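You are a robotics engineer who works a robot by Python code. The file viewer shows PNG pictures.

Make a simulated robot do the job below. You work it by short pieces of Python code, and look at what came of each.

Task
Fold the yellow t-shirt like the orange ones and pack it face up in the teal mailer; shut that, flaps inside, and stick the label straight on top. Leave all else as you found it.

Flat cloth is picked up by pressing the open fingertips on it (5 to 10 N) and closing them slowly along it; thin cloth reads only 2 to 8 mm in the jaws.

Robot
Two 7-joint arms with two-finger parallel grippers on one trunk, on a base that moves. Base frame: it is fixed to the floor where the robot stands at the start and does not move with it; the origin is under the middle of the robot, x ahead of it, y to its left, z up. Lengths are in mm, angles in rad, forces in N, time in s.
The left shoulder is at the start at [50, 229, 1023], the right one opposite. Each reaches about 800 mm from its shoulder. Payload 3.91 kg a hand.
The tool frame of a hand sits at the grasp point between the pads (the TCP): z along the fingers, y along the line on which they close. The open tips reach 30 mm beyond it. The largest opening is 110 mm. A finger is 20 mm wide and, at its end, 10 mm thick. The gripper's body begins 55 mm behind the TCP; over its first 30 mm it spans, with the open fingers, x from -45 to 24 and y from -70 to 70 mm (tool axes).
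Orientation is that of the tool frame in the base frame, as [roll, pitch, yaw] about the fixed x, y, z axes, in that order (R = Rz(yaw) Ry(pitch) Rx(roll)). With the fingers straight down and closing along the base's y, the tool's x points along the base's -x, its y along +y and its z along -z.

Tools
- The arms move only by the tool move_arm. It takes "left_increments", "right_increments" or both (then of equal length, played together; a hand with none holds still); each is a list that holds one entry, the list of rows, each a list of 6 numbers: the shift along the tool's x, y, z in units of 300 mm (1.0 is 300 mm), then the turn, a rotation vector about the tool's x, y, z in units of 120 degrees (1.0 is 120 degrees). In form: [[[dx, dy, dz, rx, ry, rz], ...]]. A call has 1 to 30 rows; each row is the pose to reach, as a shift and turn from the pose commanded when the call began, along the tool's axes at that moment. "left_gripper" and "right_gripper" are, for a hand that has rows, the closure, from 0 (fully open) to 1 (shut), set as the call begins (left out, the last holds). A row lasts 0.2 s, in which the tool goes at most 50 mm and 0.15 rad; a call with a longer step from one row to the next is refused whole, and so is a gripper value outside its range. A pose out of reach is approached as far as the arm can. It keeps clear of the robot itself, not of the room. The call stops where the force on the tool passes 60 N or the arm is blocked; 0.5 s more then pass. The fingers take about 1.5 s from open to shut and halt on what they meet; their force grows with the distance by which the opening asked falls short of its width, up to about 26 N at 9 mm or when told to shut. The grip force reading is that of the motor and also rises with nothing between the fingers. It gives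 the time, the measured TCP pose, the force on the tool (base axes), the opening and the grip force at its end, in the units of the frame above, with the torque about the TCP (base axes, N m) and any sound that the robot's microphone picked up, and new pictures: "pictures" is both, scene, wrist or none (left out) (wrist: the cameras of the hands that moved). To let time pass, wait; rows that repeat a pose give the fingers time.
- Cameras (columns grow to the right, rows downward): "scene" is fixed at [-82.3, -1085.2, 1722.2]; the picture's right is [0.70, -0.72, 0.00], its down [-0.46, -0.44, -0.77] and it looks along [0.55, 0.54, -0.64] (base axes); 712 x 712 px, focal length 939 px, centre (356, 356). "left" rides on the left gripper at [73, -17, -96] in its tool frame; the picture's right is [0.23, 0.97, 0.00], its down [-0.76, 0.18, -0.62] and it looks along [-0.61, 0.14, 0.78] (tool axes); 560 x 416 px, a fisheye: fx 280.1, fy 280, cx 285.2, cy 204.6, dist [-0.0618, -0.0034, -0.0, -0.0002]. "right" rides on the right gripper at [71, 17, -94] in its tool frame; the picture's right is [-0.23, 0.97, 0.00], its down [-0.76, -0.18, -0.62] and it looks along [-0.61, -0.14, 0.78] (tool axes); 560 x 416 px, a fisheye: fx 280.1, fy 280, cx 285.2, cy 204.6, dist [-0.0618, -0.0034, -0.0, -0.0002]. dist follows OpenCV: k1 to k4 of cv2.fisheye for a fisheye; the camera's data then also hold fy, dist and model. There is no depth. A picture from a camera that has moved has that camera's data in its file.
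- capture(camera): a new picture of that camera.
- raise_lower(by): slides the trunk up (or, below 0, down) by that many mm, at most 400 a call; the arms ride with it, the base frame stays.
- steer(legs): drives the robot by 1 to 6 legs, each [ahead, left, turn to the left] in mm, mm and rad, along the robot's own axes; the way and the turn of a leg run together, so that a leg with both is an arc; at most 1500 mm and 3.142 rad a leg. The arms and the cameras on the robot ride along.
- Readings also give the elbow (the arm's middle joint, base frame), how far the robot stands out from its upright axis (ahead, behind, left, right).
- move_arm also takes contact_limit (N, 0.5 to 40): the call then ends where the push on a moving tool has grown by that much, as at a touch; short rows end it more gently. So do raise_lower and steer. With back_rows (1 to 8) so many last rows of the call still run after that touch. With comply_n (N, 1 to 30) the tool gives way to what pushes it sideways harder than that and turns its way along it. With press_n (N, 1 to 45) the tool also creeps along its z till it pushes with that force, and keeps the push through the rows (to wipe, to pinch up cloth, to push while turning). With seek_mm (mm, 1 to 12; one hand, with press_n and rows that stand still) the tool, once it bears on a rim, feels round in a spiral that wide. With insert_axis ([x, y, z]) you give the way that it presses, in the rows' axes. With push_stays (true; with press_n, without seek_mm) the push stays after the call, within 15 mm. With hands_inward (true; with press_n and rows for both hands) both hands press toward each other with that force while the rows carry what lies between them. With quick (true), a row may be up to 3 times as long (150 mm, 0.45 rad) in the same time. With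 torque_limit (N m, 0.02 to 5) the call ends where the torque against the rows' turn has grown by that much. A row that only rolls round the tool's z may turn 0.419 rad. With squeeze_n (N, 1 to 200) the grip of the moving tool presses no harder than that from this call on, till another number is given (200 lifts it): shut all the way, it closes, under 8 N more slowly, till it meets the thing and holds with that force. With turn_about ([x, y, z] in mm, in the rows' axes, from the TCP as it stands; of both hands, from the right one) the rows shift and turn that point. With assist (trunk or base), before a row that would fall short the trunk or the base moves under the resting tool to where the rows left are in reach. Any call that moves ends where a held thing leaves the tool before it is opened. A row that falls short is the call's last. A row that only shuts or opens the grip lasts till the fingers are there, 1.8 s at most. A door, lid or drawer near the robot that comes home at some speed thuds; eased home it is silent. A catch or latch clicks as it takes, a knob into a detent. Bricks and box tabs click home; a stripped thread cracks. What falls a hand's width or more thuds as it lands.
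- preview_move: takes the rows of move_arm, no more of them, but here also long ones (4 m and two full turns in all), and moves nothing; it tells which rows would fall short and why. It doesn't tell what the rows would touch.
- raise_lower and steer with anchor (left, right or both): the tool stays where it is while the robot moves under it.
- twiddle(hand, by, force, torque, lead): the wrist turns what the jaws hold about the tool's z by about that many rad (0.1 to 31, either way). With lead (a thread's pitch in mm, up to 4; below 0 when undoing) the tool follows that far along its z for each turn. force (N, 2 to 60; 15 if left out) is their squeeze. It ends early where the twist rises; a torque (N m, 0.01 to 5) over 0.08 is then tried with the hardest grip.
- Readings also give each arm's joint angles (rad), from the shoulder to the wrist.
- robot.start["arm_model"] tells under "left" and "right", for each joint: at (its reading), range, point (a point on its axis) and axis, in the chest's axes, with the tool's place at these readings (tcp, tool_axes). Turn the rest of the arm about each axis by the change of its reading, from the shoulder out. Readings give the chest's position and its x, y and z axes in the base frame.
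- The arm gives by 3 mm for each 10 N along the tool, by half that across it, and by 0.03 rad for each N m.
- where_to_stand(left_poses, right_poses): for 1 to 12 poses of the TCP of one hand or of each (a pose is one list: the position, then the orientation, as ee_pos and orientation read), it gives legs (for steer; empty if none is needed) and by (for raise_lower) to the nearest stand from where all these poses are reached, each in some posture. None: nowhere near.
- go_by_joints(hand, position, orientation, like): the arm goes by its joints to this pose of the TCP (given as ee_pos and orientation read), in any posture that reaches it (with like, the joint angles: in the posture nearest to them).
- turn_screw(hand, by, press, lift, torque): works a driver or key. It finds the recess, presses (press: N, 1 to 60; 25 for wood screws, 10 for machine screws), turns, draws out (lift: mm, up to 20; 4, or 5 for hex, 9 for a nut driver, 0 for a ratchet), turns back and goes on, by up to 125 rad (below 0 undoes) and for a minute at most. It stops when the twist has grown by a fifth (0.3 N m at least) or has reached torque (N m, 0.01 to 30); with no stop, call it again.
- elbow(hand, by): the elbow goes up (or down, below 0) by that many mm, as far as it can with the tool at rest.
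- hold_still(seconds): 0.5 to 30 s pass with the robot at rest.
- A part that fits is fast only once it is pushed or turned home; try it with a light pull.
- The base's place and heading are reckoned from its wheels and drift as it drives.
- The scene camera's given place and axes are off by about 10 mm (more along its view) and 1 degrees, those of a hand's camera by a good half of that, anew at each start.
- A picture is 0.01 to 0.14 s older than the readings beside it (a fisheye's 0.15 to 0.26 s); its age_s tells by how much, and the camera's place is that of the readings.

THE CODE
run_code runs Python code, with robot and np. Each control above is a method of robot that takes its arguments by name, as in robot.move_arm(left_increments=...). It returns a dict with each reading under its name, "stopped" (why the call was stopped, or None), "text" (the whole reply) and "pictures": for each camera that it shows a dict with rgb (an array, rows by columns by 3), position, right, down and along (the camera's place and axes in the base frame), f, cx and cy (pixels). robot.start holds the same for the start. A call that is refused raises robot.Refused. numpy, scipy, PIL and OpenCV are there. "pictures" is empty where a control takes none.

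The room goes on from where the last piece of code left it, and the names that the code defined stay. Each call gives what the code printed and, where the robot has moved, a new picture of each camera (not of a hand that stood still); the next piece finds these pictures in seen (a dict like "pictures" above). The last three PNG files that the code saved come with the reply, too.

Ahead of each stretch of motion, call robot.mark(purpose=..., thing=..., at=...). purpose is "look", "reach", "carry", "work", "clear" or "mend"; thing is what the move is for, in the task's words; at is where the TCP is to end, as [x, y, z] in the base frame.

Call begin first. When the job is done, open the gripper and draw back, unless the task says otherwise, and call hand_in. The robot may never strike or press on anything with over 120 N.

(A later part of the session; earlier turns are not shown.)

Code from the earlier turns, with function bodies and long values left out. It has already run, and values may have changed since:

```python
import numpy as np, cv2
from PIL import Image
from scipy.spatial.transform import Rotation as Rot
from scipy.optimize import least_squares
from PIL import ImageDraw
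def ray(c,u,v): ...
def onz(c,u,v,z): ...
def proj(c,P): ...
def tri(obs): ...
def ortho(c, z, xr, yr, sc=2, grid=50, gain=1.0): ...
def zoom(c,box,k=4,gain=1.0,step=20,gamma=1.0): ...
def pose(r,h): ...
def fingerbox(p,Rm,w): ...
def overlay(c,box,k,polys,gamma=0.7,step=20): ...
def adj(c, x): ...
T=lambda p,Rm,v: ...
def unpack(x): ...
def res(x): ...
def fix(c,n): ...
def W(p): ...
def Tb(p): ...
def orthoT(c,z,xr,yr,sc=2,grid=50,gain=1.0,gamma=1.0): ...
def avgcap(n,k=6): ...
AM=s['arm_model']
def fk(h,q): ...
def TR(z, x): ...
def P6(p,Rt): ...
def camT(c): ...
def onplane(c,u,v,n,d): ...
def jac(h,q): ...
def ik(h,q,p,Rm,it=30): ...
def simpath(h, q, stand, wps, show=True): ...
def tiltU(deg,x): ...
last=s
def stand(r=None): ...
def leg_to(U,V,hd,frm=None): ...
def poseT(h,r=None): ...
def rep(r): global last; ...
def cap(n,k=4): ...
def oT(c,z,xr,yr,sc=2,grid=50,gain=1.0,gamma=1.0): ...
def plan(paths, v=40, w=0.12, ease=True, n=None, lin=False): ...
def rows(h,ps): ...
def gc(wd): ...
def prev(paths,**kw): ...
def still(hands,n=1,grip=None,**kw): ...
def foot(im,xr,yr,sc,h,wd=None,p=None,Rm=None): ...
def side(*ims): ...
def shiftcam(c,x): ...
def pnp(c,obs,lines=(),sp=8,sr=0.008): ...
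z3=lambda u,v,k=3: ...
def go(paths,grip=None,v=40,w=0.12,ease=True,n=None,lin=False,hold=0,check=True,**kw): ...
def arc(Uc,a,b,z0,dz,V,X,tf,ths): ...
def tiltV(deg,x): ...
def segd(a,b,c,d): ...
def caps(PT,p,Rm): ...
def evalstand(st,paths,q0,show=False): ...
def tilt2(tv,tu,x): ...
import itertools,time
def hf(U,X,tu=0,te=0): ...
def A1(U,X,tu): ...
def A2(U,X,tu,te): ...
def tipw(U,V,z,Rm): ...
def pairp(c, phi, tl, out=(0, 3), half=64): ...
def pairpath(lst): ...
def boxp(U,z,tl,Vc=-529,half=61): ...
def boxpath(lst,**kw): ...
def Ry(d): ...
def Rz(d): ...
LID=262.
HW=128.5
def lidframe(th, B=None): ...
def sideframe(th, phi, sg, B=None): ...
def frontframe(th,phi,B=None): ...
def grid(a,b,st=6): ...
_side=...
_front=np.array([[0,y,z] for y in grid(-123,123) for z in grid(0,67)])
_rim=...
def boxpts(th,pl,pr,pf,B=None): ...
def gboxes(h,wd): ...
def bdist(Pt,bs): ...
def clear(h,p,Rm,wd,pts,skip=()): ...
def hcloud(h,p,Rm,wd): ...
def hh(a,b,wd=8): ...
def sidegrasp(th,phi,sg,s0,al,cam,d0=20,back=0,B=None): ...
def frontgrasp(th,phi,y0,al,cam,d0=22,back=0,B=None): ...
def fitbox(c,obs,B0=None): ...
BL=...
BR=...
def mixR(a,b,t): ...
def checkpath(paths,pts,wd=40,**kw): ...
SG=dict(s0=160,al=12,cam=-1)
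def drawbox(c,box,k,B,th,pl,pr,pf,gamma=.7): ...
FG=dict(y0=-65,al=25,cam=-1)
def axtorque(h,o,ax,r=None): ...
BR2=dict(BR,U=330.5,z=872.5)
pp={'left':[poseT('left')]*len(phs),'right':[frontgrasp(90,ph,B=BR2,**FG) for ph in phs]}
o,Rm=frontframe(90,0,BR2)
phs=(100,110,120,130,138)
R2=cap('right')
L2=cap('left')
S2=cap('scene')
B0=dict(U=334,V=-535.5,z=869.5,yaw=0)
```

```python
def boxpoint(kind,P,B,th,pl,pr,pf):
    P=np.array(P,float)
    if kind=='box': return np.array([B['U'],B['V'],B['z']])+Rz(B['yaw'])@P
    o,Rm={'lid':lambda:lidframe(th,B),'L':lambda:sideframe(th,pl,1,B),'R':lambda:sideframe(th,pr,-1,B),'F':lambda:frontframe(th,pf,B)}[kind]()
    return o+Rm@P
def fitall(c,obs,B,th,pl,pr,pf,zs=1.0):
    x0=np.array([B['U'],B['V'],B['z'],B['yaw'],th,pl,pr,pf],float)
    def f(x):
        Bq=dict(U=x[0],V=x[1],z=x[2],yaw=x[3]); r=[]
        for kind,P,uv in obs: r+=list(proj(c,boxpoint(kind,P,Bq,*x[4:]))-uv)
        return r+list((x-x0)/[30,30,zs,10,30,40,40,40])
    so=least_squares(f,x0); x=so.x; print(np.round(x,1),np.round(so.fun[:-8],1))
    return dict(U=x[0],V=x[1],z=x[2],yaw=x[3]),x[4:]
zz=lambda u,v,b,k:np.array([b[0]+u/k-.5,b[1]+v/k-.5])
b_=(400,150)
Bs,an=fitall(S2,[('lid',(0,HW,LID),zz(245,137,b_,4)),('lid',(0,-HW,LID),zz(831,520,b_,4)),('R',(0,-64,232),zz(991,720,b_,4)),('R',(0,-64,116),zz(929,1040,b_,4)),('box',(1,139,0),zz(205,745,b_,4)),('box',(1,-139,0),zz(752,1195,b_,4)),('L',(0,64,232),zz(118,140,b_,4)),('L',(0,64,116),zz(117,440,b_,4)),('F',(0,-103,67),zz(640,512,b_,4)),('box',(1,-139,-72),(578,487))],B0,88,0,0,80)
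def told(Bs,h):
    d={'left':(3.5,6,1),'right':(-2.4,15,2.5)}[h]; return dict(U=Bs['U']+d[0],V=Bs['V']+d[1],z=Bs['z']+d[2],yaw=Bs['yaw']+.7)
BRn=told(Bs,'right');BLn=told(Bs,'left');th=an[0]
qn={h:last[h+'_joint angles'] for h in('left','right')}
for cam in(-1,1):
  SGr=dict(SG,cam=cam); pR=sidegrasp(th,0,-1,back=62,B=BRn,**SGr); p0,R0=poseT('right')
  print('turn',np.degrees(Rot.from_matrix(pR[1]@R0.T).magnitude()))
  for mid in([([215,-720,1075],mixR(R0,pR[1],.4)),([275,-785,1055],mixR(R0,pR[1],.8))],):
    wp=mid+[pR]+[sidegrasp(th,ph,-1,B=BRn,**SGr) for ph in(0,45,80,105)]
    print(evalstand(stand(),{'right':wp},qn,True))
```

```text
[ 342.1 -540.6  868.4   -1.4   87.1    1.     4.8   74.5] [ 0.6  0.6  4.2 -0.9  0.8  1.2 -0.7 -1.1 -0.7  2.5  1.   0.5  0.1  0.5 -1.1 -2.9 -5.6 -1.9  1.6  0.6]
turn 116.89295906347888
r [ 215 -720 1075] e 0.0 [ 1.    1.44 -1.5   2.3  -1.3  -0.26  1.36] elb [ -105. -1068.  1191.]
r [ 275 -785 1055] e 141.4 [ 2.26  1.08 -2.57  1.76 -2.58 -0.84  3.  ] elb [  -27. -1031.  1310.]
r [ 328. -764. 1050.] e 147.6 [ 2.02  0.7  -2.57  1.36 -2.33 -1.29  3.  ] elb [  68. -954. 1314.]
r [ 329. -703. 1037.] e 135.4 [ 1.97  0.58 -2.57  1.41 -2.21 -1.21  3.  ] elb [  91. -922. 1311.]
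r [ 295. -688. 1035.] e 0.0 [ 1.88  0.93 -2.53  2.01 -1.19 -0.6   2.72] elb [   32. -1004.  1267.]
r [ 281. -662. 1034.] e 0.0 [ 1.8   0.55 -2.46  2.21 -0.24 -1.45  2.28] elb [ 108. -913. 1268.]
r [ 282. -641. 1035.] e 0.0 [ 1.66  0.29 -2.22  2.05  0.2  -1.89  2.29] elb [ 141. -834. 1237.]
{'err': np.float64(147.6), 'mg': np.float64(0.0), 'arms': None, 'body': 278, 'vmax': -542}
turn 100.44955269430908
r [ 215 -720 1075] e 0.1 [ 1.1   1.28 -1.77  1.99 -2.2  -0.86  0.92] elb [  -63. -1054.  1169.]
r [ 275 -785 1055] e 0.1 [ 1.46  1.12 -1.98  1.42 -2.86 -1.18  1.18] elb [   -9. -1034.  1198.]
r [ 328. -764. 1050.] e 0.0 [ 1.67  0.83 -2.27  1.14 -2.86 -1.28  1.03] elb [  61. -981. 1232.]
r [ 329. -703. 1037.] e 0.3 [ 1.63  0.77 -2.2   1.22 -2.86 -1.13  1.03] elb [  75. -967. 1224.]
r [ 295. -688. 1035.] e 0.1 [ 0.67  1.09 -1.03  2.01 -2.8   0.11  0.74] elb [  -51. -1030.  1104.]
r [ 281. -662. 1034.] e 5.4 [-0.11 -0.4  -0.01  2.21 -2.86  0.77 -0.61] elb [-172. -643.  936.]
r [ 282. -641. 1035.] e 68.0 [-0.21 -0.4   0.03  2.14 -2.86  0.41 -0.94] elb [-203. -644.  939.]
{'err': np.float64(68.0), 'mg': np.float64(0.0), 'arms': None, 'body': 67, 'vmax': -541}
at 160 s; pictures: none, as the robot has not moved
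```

```python
import inspect
cS=cap('scene'); cL=cap('left'); cR=cap('right')
Image.fromarray(cS['rgb']).save('s.png')
side(zoom(cL,(0,0,560,416),2,gamma=.7,step=0),zoom(cR,(0,0,560,416),2,gamma=.7,step=0)).save('w.png')
```

```text
at 160 s; pictures: s.png
```

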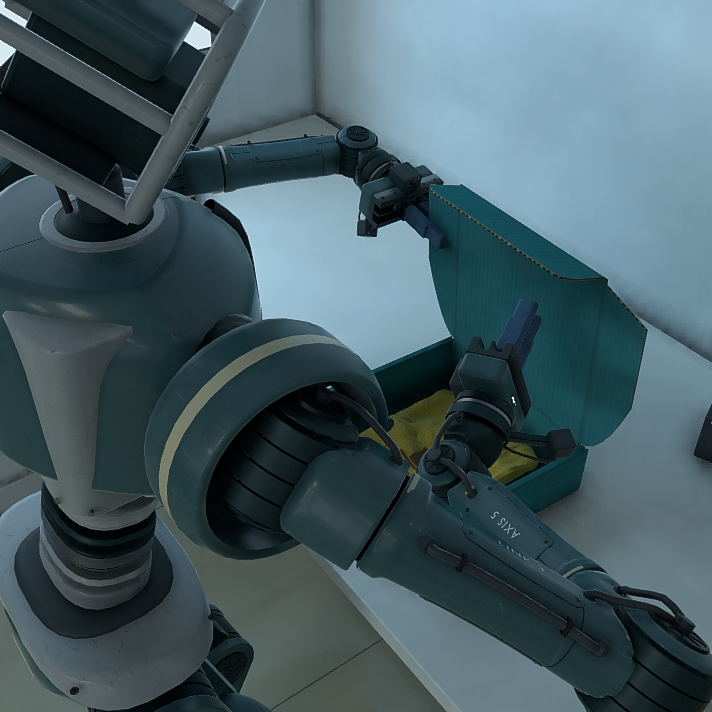

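```python
print(last['clock']); rep(last)
cL=cap('left'); cR=cap('right')
side(zoom(cL,(0,0,560,416),1,gamma=.7,step=0),zoom(cR,(0,0,560,416),1,gamma=.7,step=0)).save('w2.png')
for h in('left','right'): print(h,np.round(AM[h]['range'],2).tolist())
```

```text
160.4
t 160.4 stopped: None stand [-213.23 -535.82    0.01 1222.3 ]
  left p [ 336.5 -351.7 1035.6] z [ 0.01 -0.98 -0.21] x [-0.01  0.21 -0.98] F [ 0.7 -0.4  0.1] w 7.1 gf 0.1 elb [  40. -105. 1096.] q [ 0.97  0.74 -0.97  1.14  2.48 -1.29 -1.55]
  right p [ 224.  -631.5 1088.8] z [0.84 0.43 0.34] x [ 0.4  -0.9   0.15] F [ 0.   0.5 -0.5] w 14.3 gf 0.0 elb [   2. -998. 1095.] q [ 0.89  0.93 -1.63  2.24 -1.24 -1.07  0.29]
  extra {"right joints allow a turn about the tool's z of": [2.793, -3.491]}
left [[-1.15, 2.97], [-0.4, 2.57], [-2.57, 2.57], [0.03, 2.51], [-2.86, 2.86], [-2.01, 2.01], [-3.0, 3.0]]
right [[-1.15, 2.97], [-0.4, 2.57], [-2.57, 2.57], [0.03, 2.51], [-2.86, 2.86], [-2.01, 2.01], [-3.0, 3.0]]
at 160 s; pictures: w2.png
```

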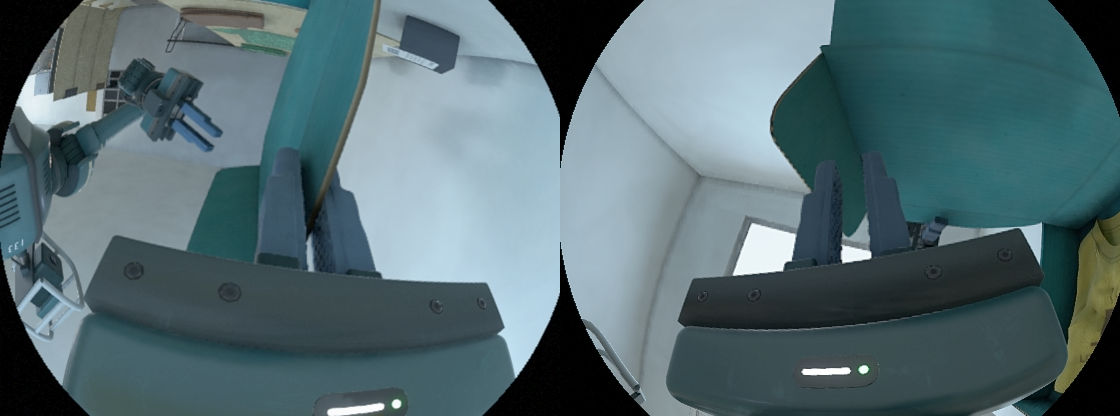

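```python
st=stand(); print(st)
def fkT(h,q,st=None):
    st=stand() if st is None else st
    Rb=Rot.from_euler('z',st[2]).as_matrix(); c=np.array([st[0],st[1],st[3]])
    t,Rc,J,P=jac(h,q); return Rb@t+c,Rb@Rc,P@Rb.T+c
def ikT(h,q,p,Rm,st=None,it=60):
    st=stand() if st is None else st
    Rb=Rot.from_euler('z',st[2]).as_matrix(); c=np.array([st[0],st[1],st[3]])
    q,e,P=ik(h,q,Rb.T@(np.array(p,float)-c),Rb.T@Rm,it); return q,e,P@Rb.T+c
q0=np.array(last['right_joint angles']); print(fkT('right',q0)[0],poseT('right')[0])
tg=sidegrasp(87,3,-1,back=62,B=BRn,**SG); print(tg[0])
qa,e,P=ikT('right',[0.97,0.75,-0.97,1.4,-0.66,1.28,1.6],*tg); print(np.round(qa,2),e,P[3])
pts=boxpts(87,1,5,75,BRn)
for a in np.linspace(0,1,11):
    q=q0+(qa-q0)*a; p,Rm,P=fkT('right',q)
    print(round(a,1),np.round(p),np.round(Rm[:,2],2),np.round(Rm[:,0],2),clear('right',p,Rm,20,pts),np.round(P[3]))
print('later'); 
wps=[sidegrasp(87,ph,-1,B=BRn,**SG) for ph in(3,25,50,75,90,105)]
simpath('right',qa,st,wps);
simpath('left',last['left_joint angles'],st,[sidegrasp(87,ph,1,B=BLn,**SG) for ph in(3,25,50,75,90,105)]);
```

```text
[-213.229 -535.82     0.01  1222.3  ]
[ 219.652 -633.282 1088.885] [ 224.047 -631.455 1088.8  ]
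[ 321.887 -763.737 1049.495]
[ 0.91  0.9  -0.91  1.23 -0.62  1.28  1.55] 0.001300764448663068 [  11.281 -994.779 1105.133]
0.0 [ 220. -633. 1089.] [0.84 0.43 0.34] [ 0.4  -0.9   0.16] {'lid': 71, 'L': 229, 'R': 75, 'F': 33, 'rim': 114} [   -3. -1000.  1095.]
0.1 [ 250. -623. 1065.] [0.82 0.53 0.23] [ 0.52 -0.85  0.11] {'lid': 44, 'L': 209, 'R': 58, 'F': 50, 'rim': 100} [  -1. -999. 1096.]
0.2 [ 279. -621. 1042.] [0.78 0.61 0.11] [ 0.61 -0.79  0.03] {'lid': 20, 'L': 200, 'R': 47, 'F': 50, 'rim': 91} [   1. -998. 1097.]
0.3 [ 303. -626. 1023.] [ 0.74  0.67 -0.02] [ 0.67 -0.74 -0.1 ] {'lid': 0, 'L': 201, 'R': 26, 'F': 51, 'rim': 82} [   2. -998. 1098.]
0.4 [ 323. -636. 1008.] [ 0.68  0.72 -0.13] [ 0.68 -0.69 -0.25] {'lid': 0, 'L': 209, 'R': 2, 'F': 49, 'rim': 74} [   4. -997. 1099.]
0.5 [ 337. -651.  999.] [ 0.6   0.77 -0.22] [ 0.65 -0.63 -0.42] {'lid': 0, 'L': 223, 'R': 0, 'F': 50, 'rim': 77} [   5. -996. 1100.]
0.6 [ 345. -669.  996.] [ 0.51  0.81 -0.28] [ 0.58 -0.57 -0.58] {'lid': 0, 'L': 239, 'R': 0, 'F': 65, 'rim': 91} [   7. -996. 1101.]
0.7 [ 347. -689. 1000.] [ 0.41  0.86 -0.31] [ 0.47 -0.49 -0.73] {'lid': 6, 'L': 258, 'R': 0, 'F': 91, 'rim': 101} [   8. -996. 1102.]
0.8 [ 343. -711. 1011.] [ 0.3   0.9  -0.31] [ 0.33 -0.4  -0.85] {'lid': 23, 'L': 280, 'R': 0, 'F': 113, 'rim': 116} [   9. -995. 1103.]
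0.9 [ 335. -736. 1028.] [ 0.19  0.94 -0.27] [ 0.19 -0.31 -0.93] {'lid': 49, 'L': 305, 'R': 0, 'F': 118, 'rim': 142} [  10. -995. 1104.]
1.0 [ 322. -764. 1049.] [ 0.07  0.98 -0.2 ] [ 0.04 -0.21 -0.98] {'lid': 79, 'L': 335, 'R': 17, 'F': 116, 'rim': 177} [  11. -995. 1105.]
later
r [ 326. -703. 1037.] err 0.0 q [ 0.9   0.81 -0.95  1.29 -0.67  1.14  1.58] elb [  25. -976. 1092.] wr [ 312. -889. 1076.]
r [ 308. -698. 1036.] err 0.2 q [ 0.72  1.01 -0.93  1.72 -0.7   0.53  1.73] elb [  -33. -1018.  1096.] wr [ 226. -866. 1071.]
r [ 291. -685. 1035.] err 0.0 q [ 1.1   1.13 -1.57  2.07 -0.66 -0.33  1.88] elb [  -24. -1035.  1154.] wr [ 146. -803. 1067.]
r [ 282. -666. 1034.] err 0.0 q [ 1.09  0.91 -1.64  2.21 -0.42 -1.1   1.67] elb [  23. -996. 1127.] wr [ 100. -712. 1064.]
r [ 280. -653. 1034.] err 0.1 q [ 1.04  0.71 -1.6   2.17 -0.39 -1.51  1.63] elb [  56. -948. 1096.] wr [  93. -651. 1064.]
r [ 282. -641. 1034.] err 0.1 q [ 1.01  0.49 -1.55  2.05 -0.39 -1.83  1.61] elb [  80. -890. 1072.] wr [ 101. -590. 1064.]
l [ 336. -357. 1035.] err 0.0 q [ 0.95  0.75 -0.96  1.16  2.47 -1.24 -1.59] elb [  34. -106. 1093.] wr [ 327. -171. 1074.]
l [ 318. -361. 1034.] err 0.2 q [ 0.75  0.96 -0.92  1.63  2.45 -0.63 -1.43] elb [ -30.  -60. 1091.] wr [ 239. -192. 1070.]
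l [ 301. -374. 1033.] err 0.0 q [ 1.06  1.11 -1.5   2.    2.4   0.22 -1.19] elb [ -32.  -36. 1148.] wr [ 158. -253. 1065.]
l [ 291. -393. 1033.] err 0.0 q [ 1.13  0.93 -1.66  2.17  2.72  1.   -1.44] elb [  12.  -67. 1134.] wr [ 110. -343. 1063.]
l [ 289. -405. 1033.] err 0.1 q [ 1.08  0.74 -1.62  2.15  2.76  1.42 -1.48] elb [  46. -111. 1106.] wr [ 101. -403. 1062.]
l [ 291. -418. 1033.] err 0.1 q [ 1.04  0.52 -1.56  2.04  2.78  1.75 -1.5 ] elb [  73. -166. 1080.] wr [ 109. -464. 1063.]
at 160 s; pictures: none, as the robot has not moved
```

```python
def hz(head,pitch,roll=0):
    # tool z with heading from +U toward +V, pitch up; camera (x) down, rolled about z
    a,b=np.radians([head,pitch]); z=np.array([np.cos(a)*np.cos(b),np.sin(a)*np.cos(b),np.sin(b)])
    return TR(z,[0,0,-1])@Rot.from_euler('z',roll,degrees=True).as_matrix()
p0,R0=poseT('right'); print(Rot.from_matrix(hz(27,20).T@R0).as_rotvec(degrees=True))
def simplan(h,wps,q=None,every=2,pts=None,wd=20,**kw):
    pl=plan({h:wps},**kw)[h]; q=np.array(last[h+'_joint angles'] if q is None else q)
    print('rows',len(pl))
    for i,(p,Rm) in enumerate(pl):
        q,e,P=ikT(h,q,p,Rm)
        if i%every==0 or i==len(pl)-1: print(i,np.round(p),'e',round(e,1),np.round(q,2),'elb',np.round(P[3]),clear(h,p,Rm,wd,pts) if pts else '')
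    return q
wpsR=[([222,-680,1065],hz(33,2,-42)),([245,-738,1052],hz(52,-10,-10)),([290,-765,1050],hz(75,-12,0)),sidegrasp(87,3,-1,back=62,B=BRn,**SG)]
q=simplan('right',wpsR,pts=pts)
prev({'right':wpsR})
```

```text
[ -0.082  -0.128 -99.409]
rows 22
0 [ 224. -632. 1088.] e 0.0 [ 0.9   0.93 -1.62  2.23 -1.21 -1.06  0.32] elb [  -1. -999. 1095.] {'lid': 67, 'L': 227, 'R': 72, 'F': 32, 'rim': 115}
2 [ 223. -638. 1083.] e 0.0 [ 0.89  0.96 -1.6   2.27 -1.14 -1.02  0.46] elb [   -8. -1005.  1099.] {'lid': 70, 'L': 230, 'R': 74, 'F': 38, 'rim': 118}
4 [ 222. -647. 1078.] e 0.0 [ 0.88  1.02 -1.58  2.3  -1.06 -0.96  0.66] elb [  -19. -1016.  1107.] {'lid': 74, 'L': 238, 'R': 74, 'F': 44, 'rim': 118}
6 [ 222. -659. 1073.] e 0.0 [ 0.88  1.08 -1.55  2.32 -1.   -0.87  0.87] elb [  -33. -1028.  1119.] {'lid': 72, 'L': 247, 'R': 70, 'F': 49, 'rim': 120}
8 [ 222. -672. 1068.] e 0.0 [ 0.88  1.16 -1.52  2.33 -0.96 -0.75  1.12] elb [  -49. -1040.  1133.] {'lid': 72, 'L': 259, 'R': 67, 'F': 58, 'rim': 125}
10 [ 223. -687. 1063.] e 0.0 [ 0.88  1.25 -1.48  2.32 -0.95 -0.57  1.39] elb [  -67. -1052.  1150.] {'lid': 76, 'L': 273, 'R': 64, 'F': 70, 'rim': 133}
12 [ 229. -708. 1057.] e 0.1 [ 0.87  1.34 -1.39  2.26 -1.08 -0.31  1.79] elb [  -87. -1061.  1167.] {'lid': 79, 'L': 291, 'R': 57, 'F': 87, 'rim': 147}
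14 [ 240. -731. 1053.] e 0.0 [ 1.27  1.38 -1.75  2.14 -2.01 -0.21  3.  ] elb [  -85. -1064.  1196.] {'lid': 84, 'L': 309, 'R': 48, 'F': 104, 'rim': 165}
16 [ 257. -750. 1051.] e 105.9 [ 2.19  1.17 -2.57  2.   -2.17 -0.56  3.  ] elb [  -41. -1044.  1286.] {'lid': 87, 'L': 325, 'R': 36, 'F': 113, 'rim': 171}
18 [ 286. -765. 1050.] e 166.5 [ 2.23  0.99 -2.57  1.8  -2.3  -0.88  3.  ] elb [   -6. -1015.  1319.] {'lid': 87, 'L': 337, 'R': 24, 'F': 119, 'rim': 177}
20 [ 315. -764. 1050.] e 154.0 [ 2.08  0.78 -2.57  1.5  -2.31 -1.17  3.  ] elb [  48. -973. 1320.] {'lid': 80, 'L': 336, 'R': 17, 'F': 117, 'rim': 177}
21 [ 322. -764. 1049.] e 149.0 [ 2.05  0.74 -2.57  1.44 -2.31 -1.22  3.  ] elb [  58. -964. 1316.] {'lid': 79, 'L': 335, 'R': 17, 'F': 116, 'rim': 177}
rows 22
every row is in reach
at 160 s; pictures: scene
```

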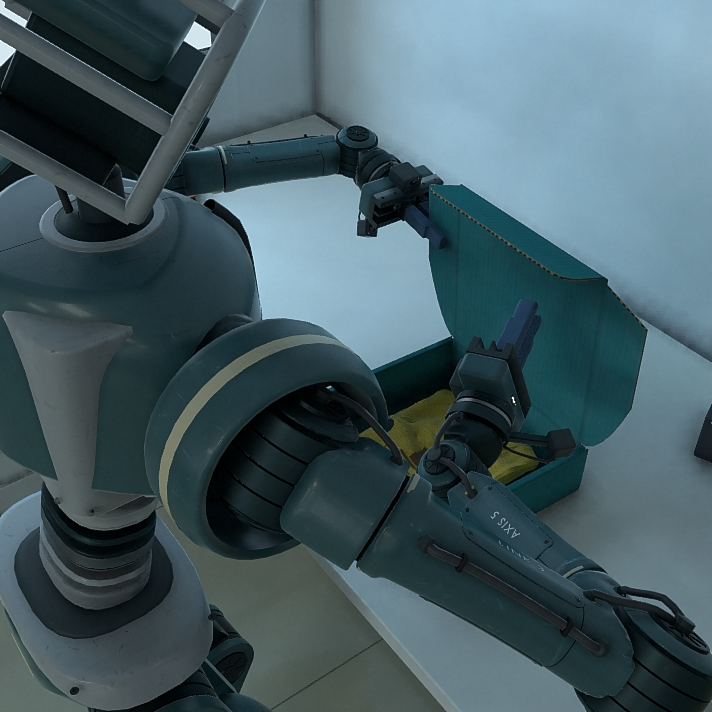

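```python
for pt in(-18,-24,-32):
    print('pitch',pt)
    wpsR=[([222,-680,1060],hz(33,pt*.45,-42)),([245,-738,1045],hz(52,pt,-10)),([290,-765,1046],hz(75,(pt-12)/2,0)),sidegrasp(87,3,-1,back=62,B=BRn,**SG)]
    q=simplan('right',wpsR,pts=pts,every=3)
```

```text
pitch -18
rows 22
0 [ 224. -632. 1088.] e 0.1 [ 0.9   0.93 -1.62  2.24 -1.2  -1.06  0.31] elb [  -1. -998. 1095.] {'lid': 67, 'L': 226, 'R': 72, 'F': 32, 'rim': 115}
3 [ 223. -640. 1080.] e 0.0 [ 0.89  0.98 -1.58  2.31 -1.   -1.01  0.46] elb [  -10. -1008.  1103.] {'lid': 73, 'L': 232, 'R': 76, 'F': 43, 'rim': 121}
6 [ 222. -655. 1071.] e 0.0 [ 0.91  1.08 -1.54  2.37 -0.78 -0.88  0.68] elb [  -28. -1027.  1122.] {'lid': 70, 'L': 246, 'R': 70, 'F': 54, 'rim': 125}
9 [ 222. -676. 1062.] e 0.0 [ 0.94  1.21 -1.49  2.39 -0.57 -0.67  0.92] elb [  -53. -1046.  1147.] {'lid': 73, 'L': 264, 'R': 66, 'F': 69, 'rim': 132}
12 [ 228. -705. 1051.] e 0.0 [ 1.    1.34 -1.46  2.3  -0.35 -0.29  1.11] elb [  -81. -1061.  1176.] {'lid': 77, 'L': 289, 'R': 59, 'F': 94, 'rim': 149}
15 [ 247. -740. 1045.] e 0.0 [ 1.48  1.37 -1.89  2.08 -0.06  0.17  1.19] elb [  -79. -1064.  1209.] {'lid': 86, 'L': 317, 'R': 43, 'F': 118, 'rim': 159}
18 [ 287. -765. 1046.] e 0.0 [ 1.54  1.18 -1.93  1.6  -0.03  0.81  1.27] elb [  -22. -1042.  1211.] {'lid': 87, 'L': 337, 'R': 24, 'F': 123, 'rim': 172}
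21 [ 322. -764. 1049.] e 0.0 [ 1.48  0.96 -1.89  1.23  0.01  1.18  1.18] elb [   34. -1005.  1199.] {'lid': 79, 'L': 335, 'R': 17, 'F': 116, 'rim': 177}
pitch -24
rows 22
0 [ 224. -632. 1088.] e 0.1 [ 0.9   0.93 -1.62  2.24 -1.2  -1.06  0.31] elb [  -1. -998. 1095.] {'lid': 67, 'L': 226, 'R': 72, 'F': 32, 'rim': 115}
3 [ 223. -639. 1080.] e 0.0 [ 0.9   0.98 -1.58  2.32 -0.98 -1.01  0.44] elb [  -10. -1008.  1103.] {'lid': 73, 'L': 232, 'R': 75, 'F': 44, 'rim': 122}
6 [ 222. -655. 1071.] e 0.0 [ 0.92  1.08 -1.54  2.38 -0.72 -0.89  0.63] elb [  -27. -1027.  1124.] {'lid': 70, 'L': 246, 'R': 69, 'F': 54, 'rim': 127}
9 [ 222. -675. 1062.] e 0.0 [ 0.97  1.21 -1.49  2.4  -0.46 -0.67  0.84] elb [  -51. -1046.  1151.] {'lid': 73, 'L': 264, 'R': 66, 'F': 70, 'rim': 135}
12 [ 228. -705. 1051.] e 0.0 [ 1.13  1.34 -1.55  2.31 -0.02 -0.31  0.83] elb [  -77. -1061.  1185.] {'lid': 76, 'L': 290, 'R': 60, 'F': 96, 'rim': 154}
15 [ 247. -741. 1045.] e 0.1 [ 2.12  1.24 -2.57  2.08  0.39  0.16  0.86] elb [  -56. -1053.  1265.] {'lid': 86, 'L': 318, 'R': 42, 'F': 121, 'rim': 158}
18 [ 290. -765. 1046.] e 0.0 [ 1.98  1.01 -2.55  1.59  0.37  0.85  1.01] elb [    8. -1019.  1276.] {'lid': 86, 'L': 337, 'R': 23, 'F': 124, 'rim': 172}
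21 [ 322. -764. 1049.] e 0.0 [ 1.82  0.8  -2.54  1.23  0.5   1.25  0.9 ] elb [  63. -976. 1261.] {'lid': 79, 'L': 335, 'R': 17, 'F': 116, 'rim': 177}
pitch -32
rows 23
0 [ 224. -632. 1088.] e 0.1 [ 0.9   0.92 -1.62  2.24 -1.2  -1.06  0.3 ] elb [  -1. -998. 1095.] {'lid': 67, 'L': 226, 'R': 72, 'F': 32, 'rim': 115}
3 [ 223. -638. 1080.] e 0.0 [ 0.9   0.97 -1.58  2.33 -0.95 -1.02  0.41] elb [   -9. -1007.  1103.] {'lid': 73, 'L': 232, 'R': 75, 'F': 43, 'rim': 124}
6 [ 222. -653. 1072.] e 0.0 [ 0.94  1.07 -1.53  2.4  -0.66 -0.91  0.56] elb [  -23. -1025.  1124.] {'lid': 70, 'L': 245, 'R': 69, 'F': 54, 'rim': 129}
9 [ 222. -673. 1063.] e 0.0 [ 1.    1.19 -1.49  2.42 -0.34 -0.71  0.72] elb [  -46. -1044.  1152.] {'lid': 72, 'L': 262, 'R': 66, 'F': 69, 'rim': 138}
12 [ 226. -700. 1053.] e 0.0 [ 1.2   1.32 -1.57  2.35  0.21 -0.43  0.61] elb [  -68. -1059.  1187.] {'lid': 75, 'L': 286, 'R': 62, 'F': 94, 'rim': 154}
15 [ 243. -736. 1045.] e 0.0 [ 1.71  1.34 -2.01  2.14  1.61 -0.29 -0.41] elb [  -68. -1061.  1226.] {'lid': 85, 'L': 316, 'R': 45, 'F': 112, 'rim': 154}
18 [ 281. -763. 1046.] e 0.0 [ 1.42  1.24 -1.7   1.71  2.7  -0.71 -1.51] elb [  -39. -1049.  1202.] {'lid': 88, 'L': 336, 'R': 26, 'F': 127, 'rim': 169}
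21 [ 317. -764. 1049.] e 0.0 [ 1.22  1.01 -1.46  1.29  2.86 -1.14 -1.76] elb [   14. -1014.  1162.] {'lid': 80, 'L': 336, 'R': 18, 'F': 117, 'rim': 176}
22 [ 322. -764. 1049.] e 0.0 [ 1.2   0.97 -1.43  1.23  2.86 -1.2  -1.78] elb [   21. -1007.  1156.] {'lid': 79, 'L': 335, 'R': 17, 'F': 116, 'rim': 177}
at 160 s; pictures: none, as the robot has not moved
```

```python
pt=-16
wpsR=[([222,-680,1060],hz(33,pt*.5,-42)),([245,-738,1045],hz(52,pt,-10)),([290,-765,1046],hz(75,(pt-12)/2,0)),sidegrasp(87,3,-1,back=62,B=BRn,**SG)]
q=simplan('right',wpsR,pts=pts,every=3)
full=wpsR+[sidegrasp(87,ph,-1,B=BRn,**SG) for ph in(3,25,50,75,90,105)]
q=simplan('right',full,every=4)
prev({'right':wpsR}); prev({'right':full})
```

```text
rows 22
0 [ 224. -632. 1088.] e 0.1 [ 0.9   0.93 -1.62  2.24 -1.2  -1.06  0.31] elb [  -1. -998. 1095.] {'lid': 67, 'L': 226, 'R': 72, 'F': 32, 'rim': 115}
3 [ 223. -639. 1080.] e 0.0 [ 0.89  0.98 -1.58  2.31 -1.01 -1.01  0.46] elb [  -10. -1008.  1103.] {'lid': 73, 'L': 232, 'R': 76, 'F': 43, 'rim': 121}
6 [ 222. -655. 1071.] e 0.0 [ 0.91  1.08 -1.54  2.37 -0.78 -0.88  0.68] elb [  -28. -1026.  1122.] {'lid': 70, 'L': 246, 'R': 70, 'F': 54, 'rim': 125}
9 [ 222. -675. 1062.] e 0.0 [ 0.94  1.2  -1.49  2.39 -0.58 -0.67  0.92] elb [  -52. -1046.  1147.] {'lid': 73, 'L': 263, 'R': 66, 'F': 69, 'rim': 132}
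12 [ 228. -705. 1051.] e 0.0 [ 0.97  1.34 -1.43  2.3  -0.43 -0.28  1.18] elb [  -82. -1061.  1174.] {'lid': 77, 'L': 289, 'R': 59, 'F': 93, 'rim': 148}
15 [ 246. -740. 1045.] e 0.0 [ 1.03  1.38 -1.41  2.07 -0.32  0.19  1.39] elb [  -89. -1064.  1184.] {'lid': 86, 'L': 317, 'R': 43, 'F': 117, 'rim': 160}
18 [ 287. -765. 1046.] e 0.0 [ 1.12  1.19 -1.4   1.6  -0.29  0.83  1.46] elb [  -37. -1044.  1168.] {'lid': 87, 'L': 337, 'R': 24, 'F': 123, 'rim': 173}
21 [ 322. -764. 1049.] e 0.0 [ 1.18  0.97 -1.38  1.23 -0.31  1.2   1.38] elb [   20. -1007.  1152.] {'lid': 79, 'L': 335, 'R': 17, 'F': 116, 'rim': 177}
rows 38
0 [ 224. -632. 1088.] e 0.1 [ 0.9   0.93 -1.62  2.24 -1.2  -1.06  0.31] elb [  -1. -998. 1095.] 
4 [ 222. -644. 1076.] e 0.0 [ 0.9   1.01 -1.57  2.34 -0.92 -0.97  0.54] elb [  -16. -1014.  1109.] 
8 [ 222. -670. 1064.] e 0.0 [ 0.93  1.17 -1.51  2.39 -0.63 -0.74  0.85] elb [  -45. -1041.  1140.] 
12 [ 229. -709. 1050.] e 0.0 [ 0.97  1.35 -1.43  2.28 -0.42 -0.23  1.2 ] elb [  -85. -1062.  1175.] 
16 [ 262. -754. 1045.] e 0.0 [ 1.06  1.32 -1.4   1.87 -0.3   0.5   1.42] elb [  -73. -1059.  1179.] 
20 [ 324. -745. 1046.] e 0.0 [ 1.17  0.94 -1.38  1.25 -0.32  1.16  1.38] elb [   26. -1001.  1149.] 
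24 [ 310. -699. 1036.] e 0.0 [ 1.04  1.07 -1.35  1.69 -0.27  0.5   1.41] elb [  -14. -1026.  1142.] 
28 [ 291. -685. 1035.] e 0.0 [ 0.72  1.09 -1.13  2.07 -0.23 -0.26  1.33] elb [  -46. -1030.  1109.] 
32 [ 281. -664. 1034.] e 0.0 [ 0.59  0.81 -1.08  2.21 -0.41 -1.04  1.31] elb [ -25. -975. 1038.] 
36 [ 282. -643. 1034.] e 0.0 [ 0.58  0.42 -1.1   2.07 -0.66 -1.58  1.26] elb [   6. -874.  985.] 
37 [ 282. -641. 1034.] e 0.3 [ 0.58  0.39 -1.1   2.05 -0.68 -1.61  1.26] elb [   9. -864.  982.] 
rows 22
every row is in reach
rows 38
every row is in reach
at 160 s; pictures: scene
```

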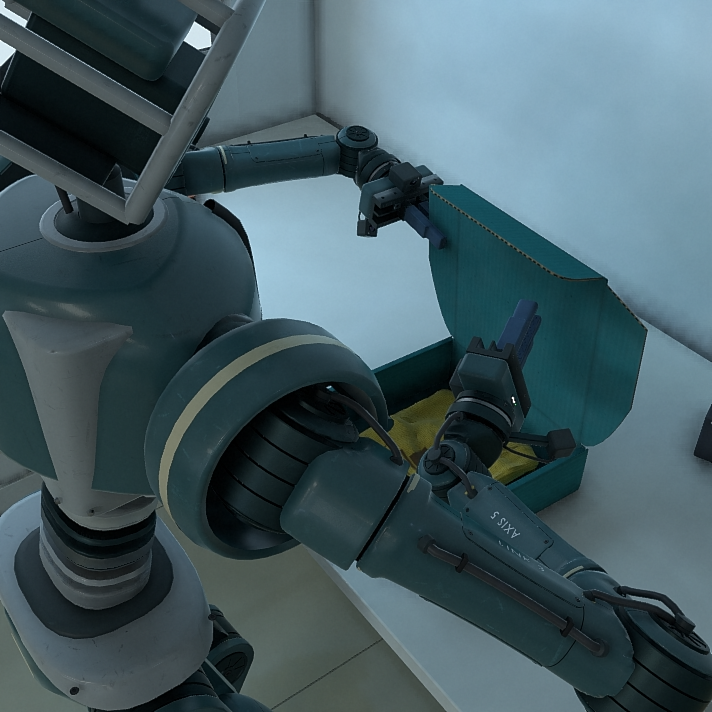

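```python
robot.mark(purpose='reach',thing="mailer's right side flap",at=list(W(wpsR[-1][0])))
go({'right':wpsR},grip={'right':24},w=0.13)
cR=cap('right'); cS=cap('scene')
side(drawbox(cR,(0,0,560,416),2,BRn,87,1,5,75)).save('a.png')
```

```text
t 164.8 stopped: None stand [-213.23 -535.82    0.01 1223.3 ]
  left p [ 336.4 -351.7 1035.5] z [ 0.01 -0.98 -0.21] x [-0.01  0.21 -0.98] F [ 0.7 -0.3 -0.2] w 7.1 gf 0.1 elb [  40. -105. 1096.] q [ 0.96  0.74 -0.97  1.14  2.48 -1.29 -1.55]
  right p [ 321.9 -764.  1050.2] z [ 0.08  0.98 -0.21] x [ 0.04 -0.21 -0.98] F [ 0.3  0.3 -1. ] w 24.1 gf 0.0 elb [   18. -1008.  1146.] q [ 1.12  0.98 -1.29  1.26 -0.36  1.2   1.41]
  extra {"right joints allow a turn about the tool's z of": [1.745, -4.712]}
at 165 s; pictures: scene, right, a.png
```

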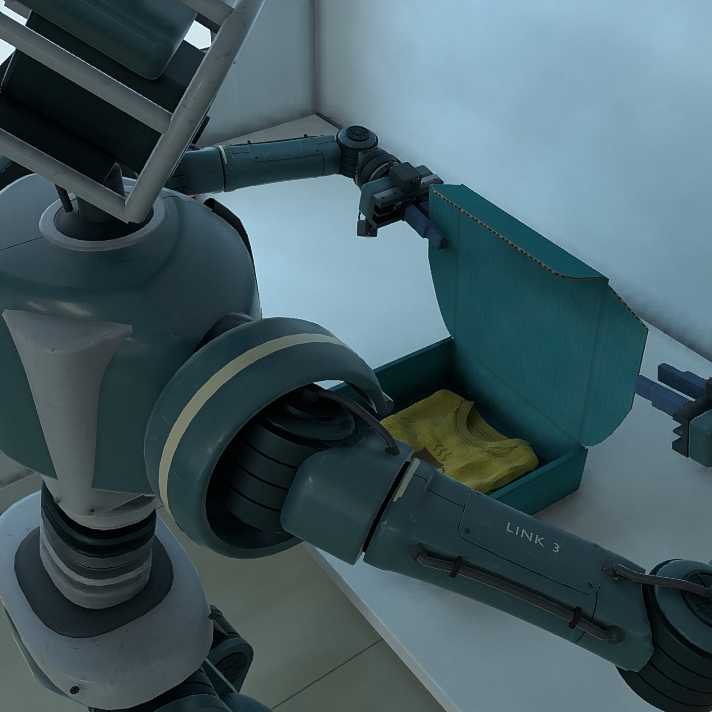

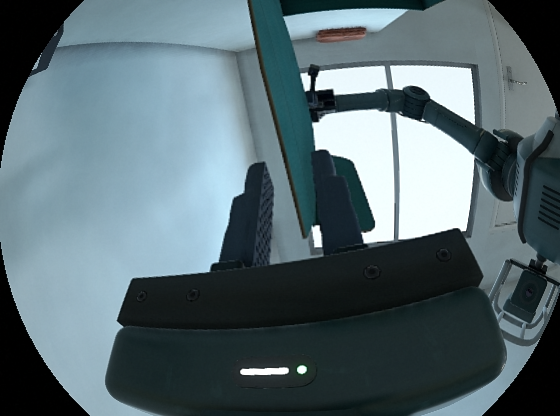

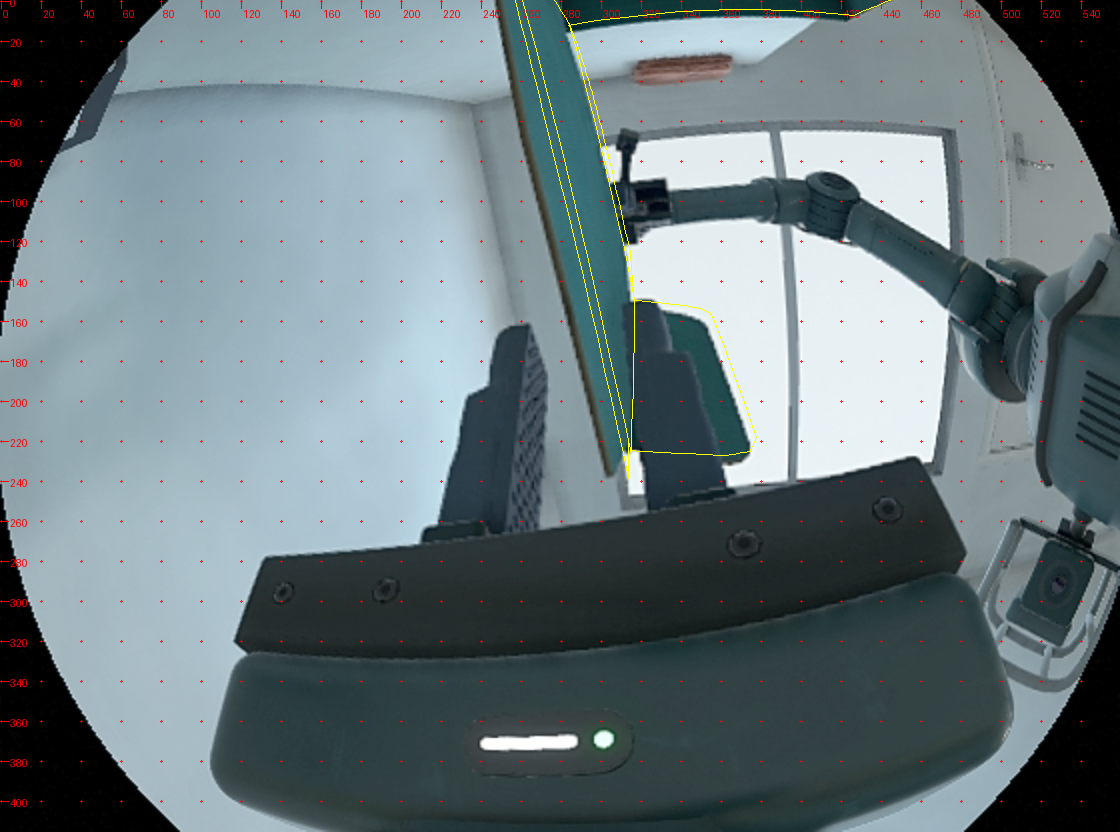

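```python
side(zoom(cR,(220,0,400,260),4,gamma=.6,step=10),drawbox(cS,(420,170,712,520),3,Bs,87,1,3,75)).save('a.png')
p,Rm=poseT('right')
for zz_ in (30,40,47,55):
    for y in(-12,0,12): print(zz_,y,np.round(proj(cR,p+Rm@[0,y,zz_])),end='; ')
    print()
```

```text
30 -12 [271. 176.]; 30 0 [292. 172.]; 30 12 [313. 168.]; 
40 -12 [272. 166.]; 40 0 [291. 162.]; 40 12 [311. 159.]; 
47 -12 [272. 161.]; 47 0 [291. 157.]; 47 12 [311. 153.]; 
55 -12 [273. 154.]; 55 0 [291. 151.]; 55 12 [310. 147.];
at 165 s; pictures: a.png
```

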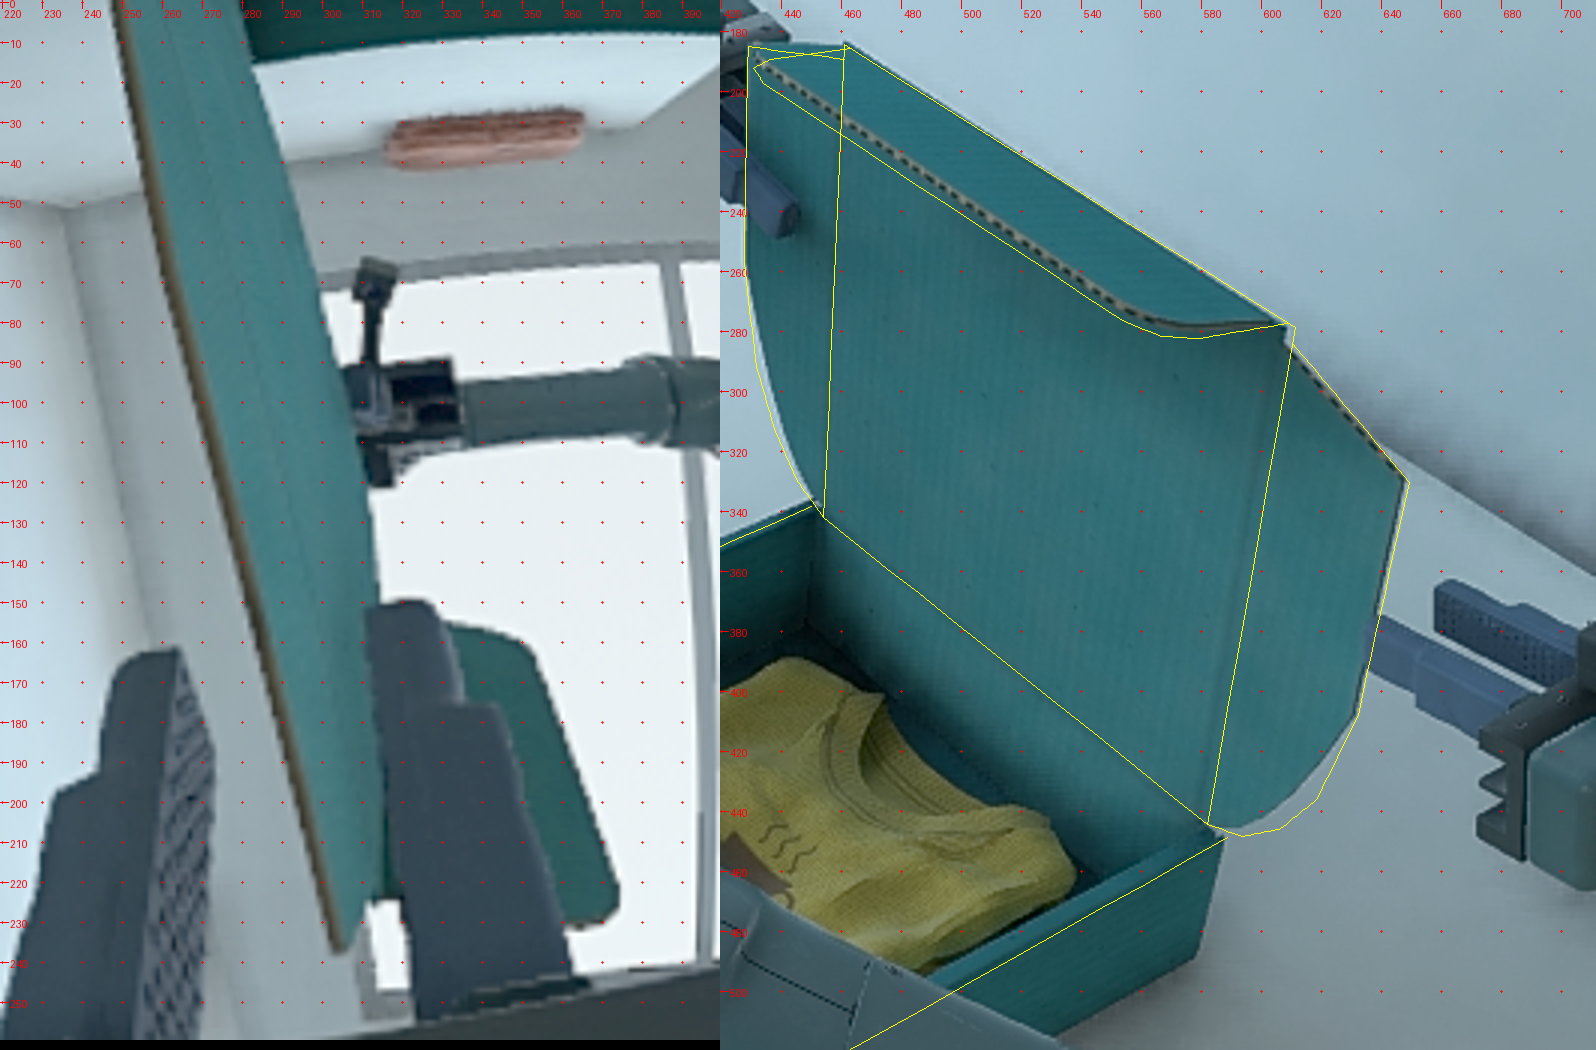

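```python
def drawfing(im,c,box,k,h,wd,off=(0,0,0),col=(255,80,80)):
    d=ImageDraw.Draw(im); p,Rm=poseT(h); fb,_=gboxes(h,wd)
    for a,b in (fb[0],fb[3]):
        C=np.array(list(itertools.product(*zip(a,b))),float); uv=(proj(c,p+C@Rm.T-np.array(off))-[box[0]-.5,box[1]-.5])*k
        for i in range(8):
            for j in range(i+1,8):
                if bin(i^j).count('1')==1: d.line([tuple(uv[i]),tuple(uv[j])],fill=col)
    return im
b1=(600,330,712,430); b2=(390,170,502,270)
i1=drawfing(zoom(cS,b1,7,gamma=.7,step=10),cS,b1,7,'right',24,off=(-2.4,15,2.5))
i2=drawfing(zoom(cS,b2,7,gamma=.7,step=10),cS,b2,7,'left',7,off=(3.5,6,1))
side(i1,i2).save('a.png')
print(ray(cS,650,375),ray(cS,440,240)); print(Bs,BL,BLn,BRn)
```

```text
[ 0.677  0.408 -0.613] [ 0.575  0.626 -0.526]
{'U': np.float64(342.12728031111527), 'V': np.float64(-540.5856598642674), 'z': np.float64(868.4138385536339), 'yaw': np.float64(-1.353379824723408)} {'U': 337.5, 'V': np.float64(-529.3763747392667), 'z': np.float64(870.5325698022882), 'yaw': 0.7} {'U': np.float64(345.62728031111527), 'V': np.float64(-534.5856598642674), 'z': np.float64(869.4138385536339), 'yaw': np.float64(-0.6533798247234079)} {'U': np.float64(339.7272803111153), 'V': np.float64(-525.5856598642674), 'z': np.float64(870.9138385536339), 'yaw': np.float64(-0.6533798247234079)}
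at 165 s; pictures: a.png
```

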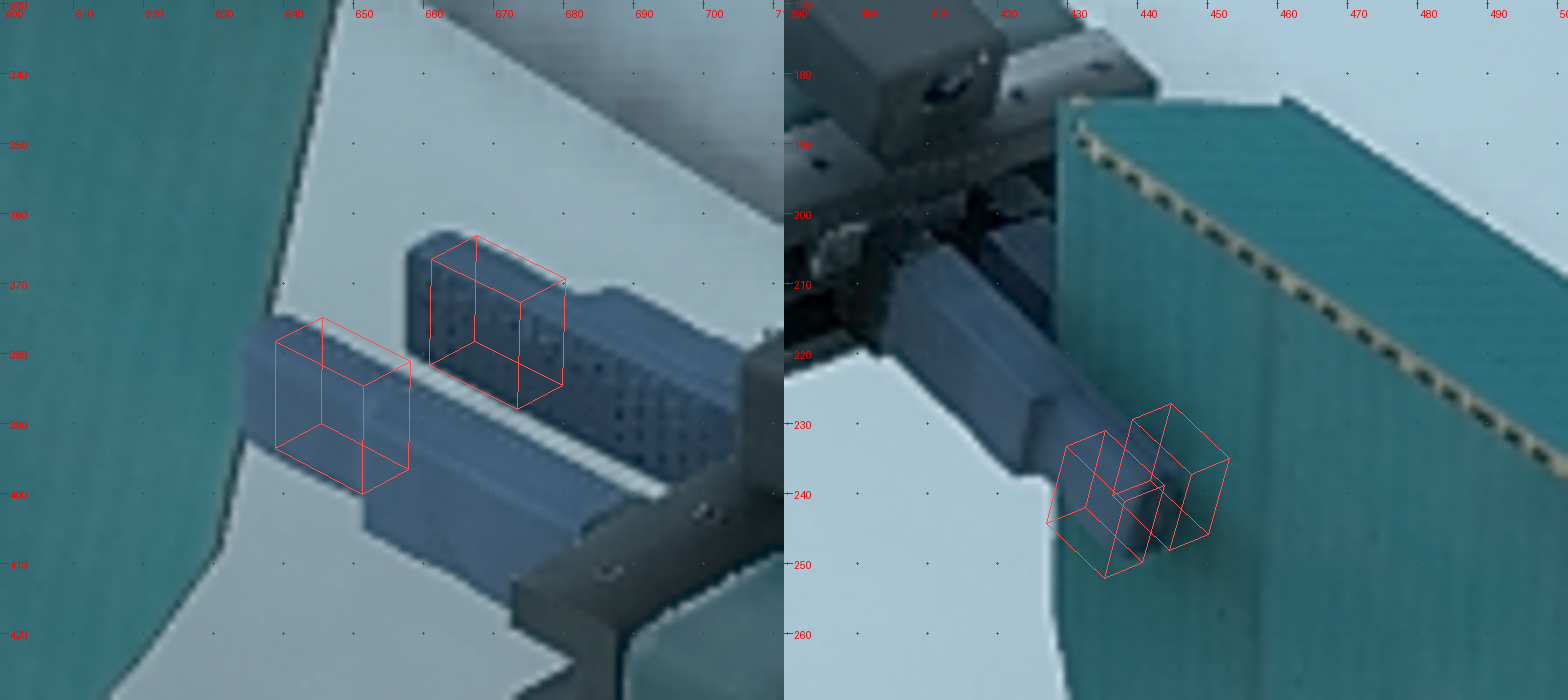

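```python
zoom(cS,(560,260,680,470),5,gamma=.7,step=10).save('a.png')
o,Rm=sideframe(87,0,-1,Bs)
for uv in [(582,444),(590,445.5),(598,443),(606,437),(614,429),(622,419),(631,407),(638,375),(648,330),(608,284)]:
    P=onplane(cS,*uv,Rm[:,0],Rm[:,0]@o); print(uv,np.round((P-o)@Rm,1))
print(_side.shape,_front.shape,_rim.shape, [np.round(np.linalg.norm(np.array(AM['left']['point'][b])-AM['left']['point'][a])) for a,b in((1,3),(3,5))], AM['left']['point'][1], np.linalg.norm(np.array(AM['left']['tcp'])-AM['left']['point'][5]))
print({k:v for k,v in last.items() if 'out' in k or 'stand' in k})
```

```text
(582, 444) [-0.   0.1  0.5]
(590, 445.5) [ -0.  -12.6   8.3]
(598, 443) [ -0.  -23.8  22.2]
(606, 437) [ -0.  -33.8  41.1]
(614, 429) [ -0.  -42.9  62.3]
(622, 419) [  0.  -51.1  85.8]
(631, 407) [ -0.  -59.7 112.2]
(638, 375) [ -0.  -59.8 162.3]
(648, 330) [ -0.  -60.1 228.1]
(608, 284) [ -0.    3.1 253. ]
(381, 3) (504, 3) (681, 3) [np.float64(311.0), np.float64(301.0)] [50.0, 229.0, 0.0] 190.007078815501
{"right joints allow a turn about the tool's z of": [1.745, -4.712], 'stands out': [600.0, 300.0, 500.0, 540.0]}
at 165 s; pictures: a.png
```

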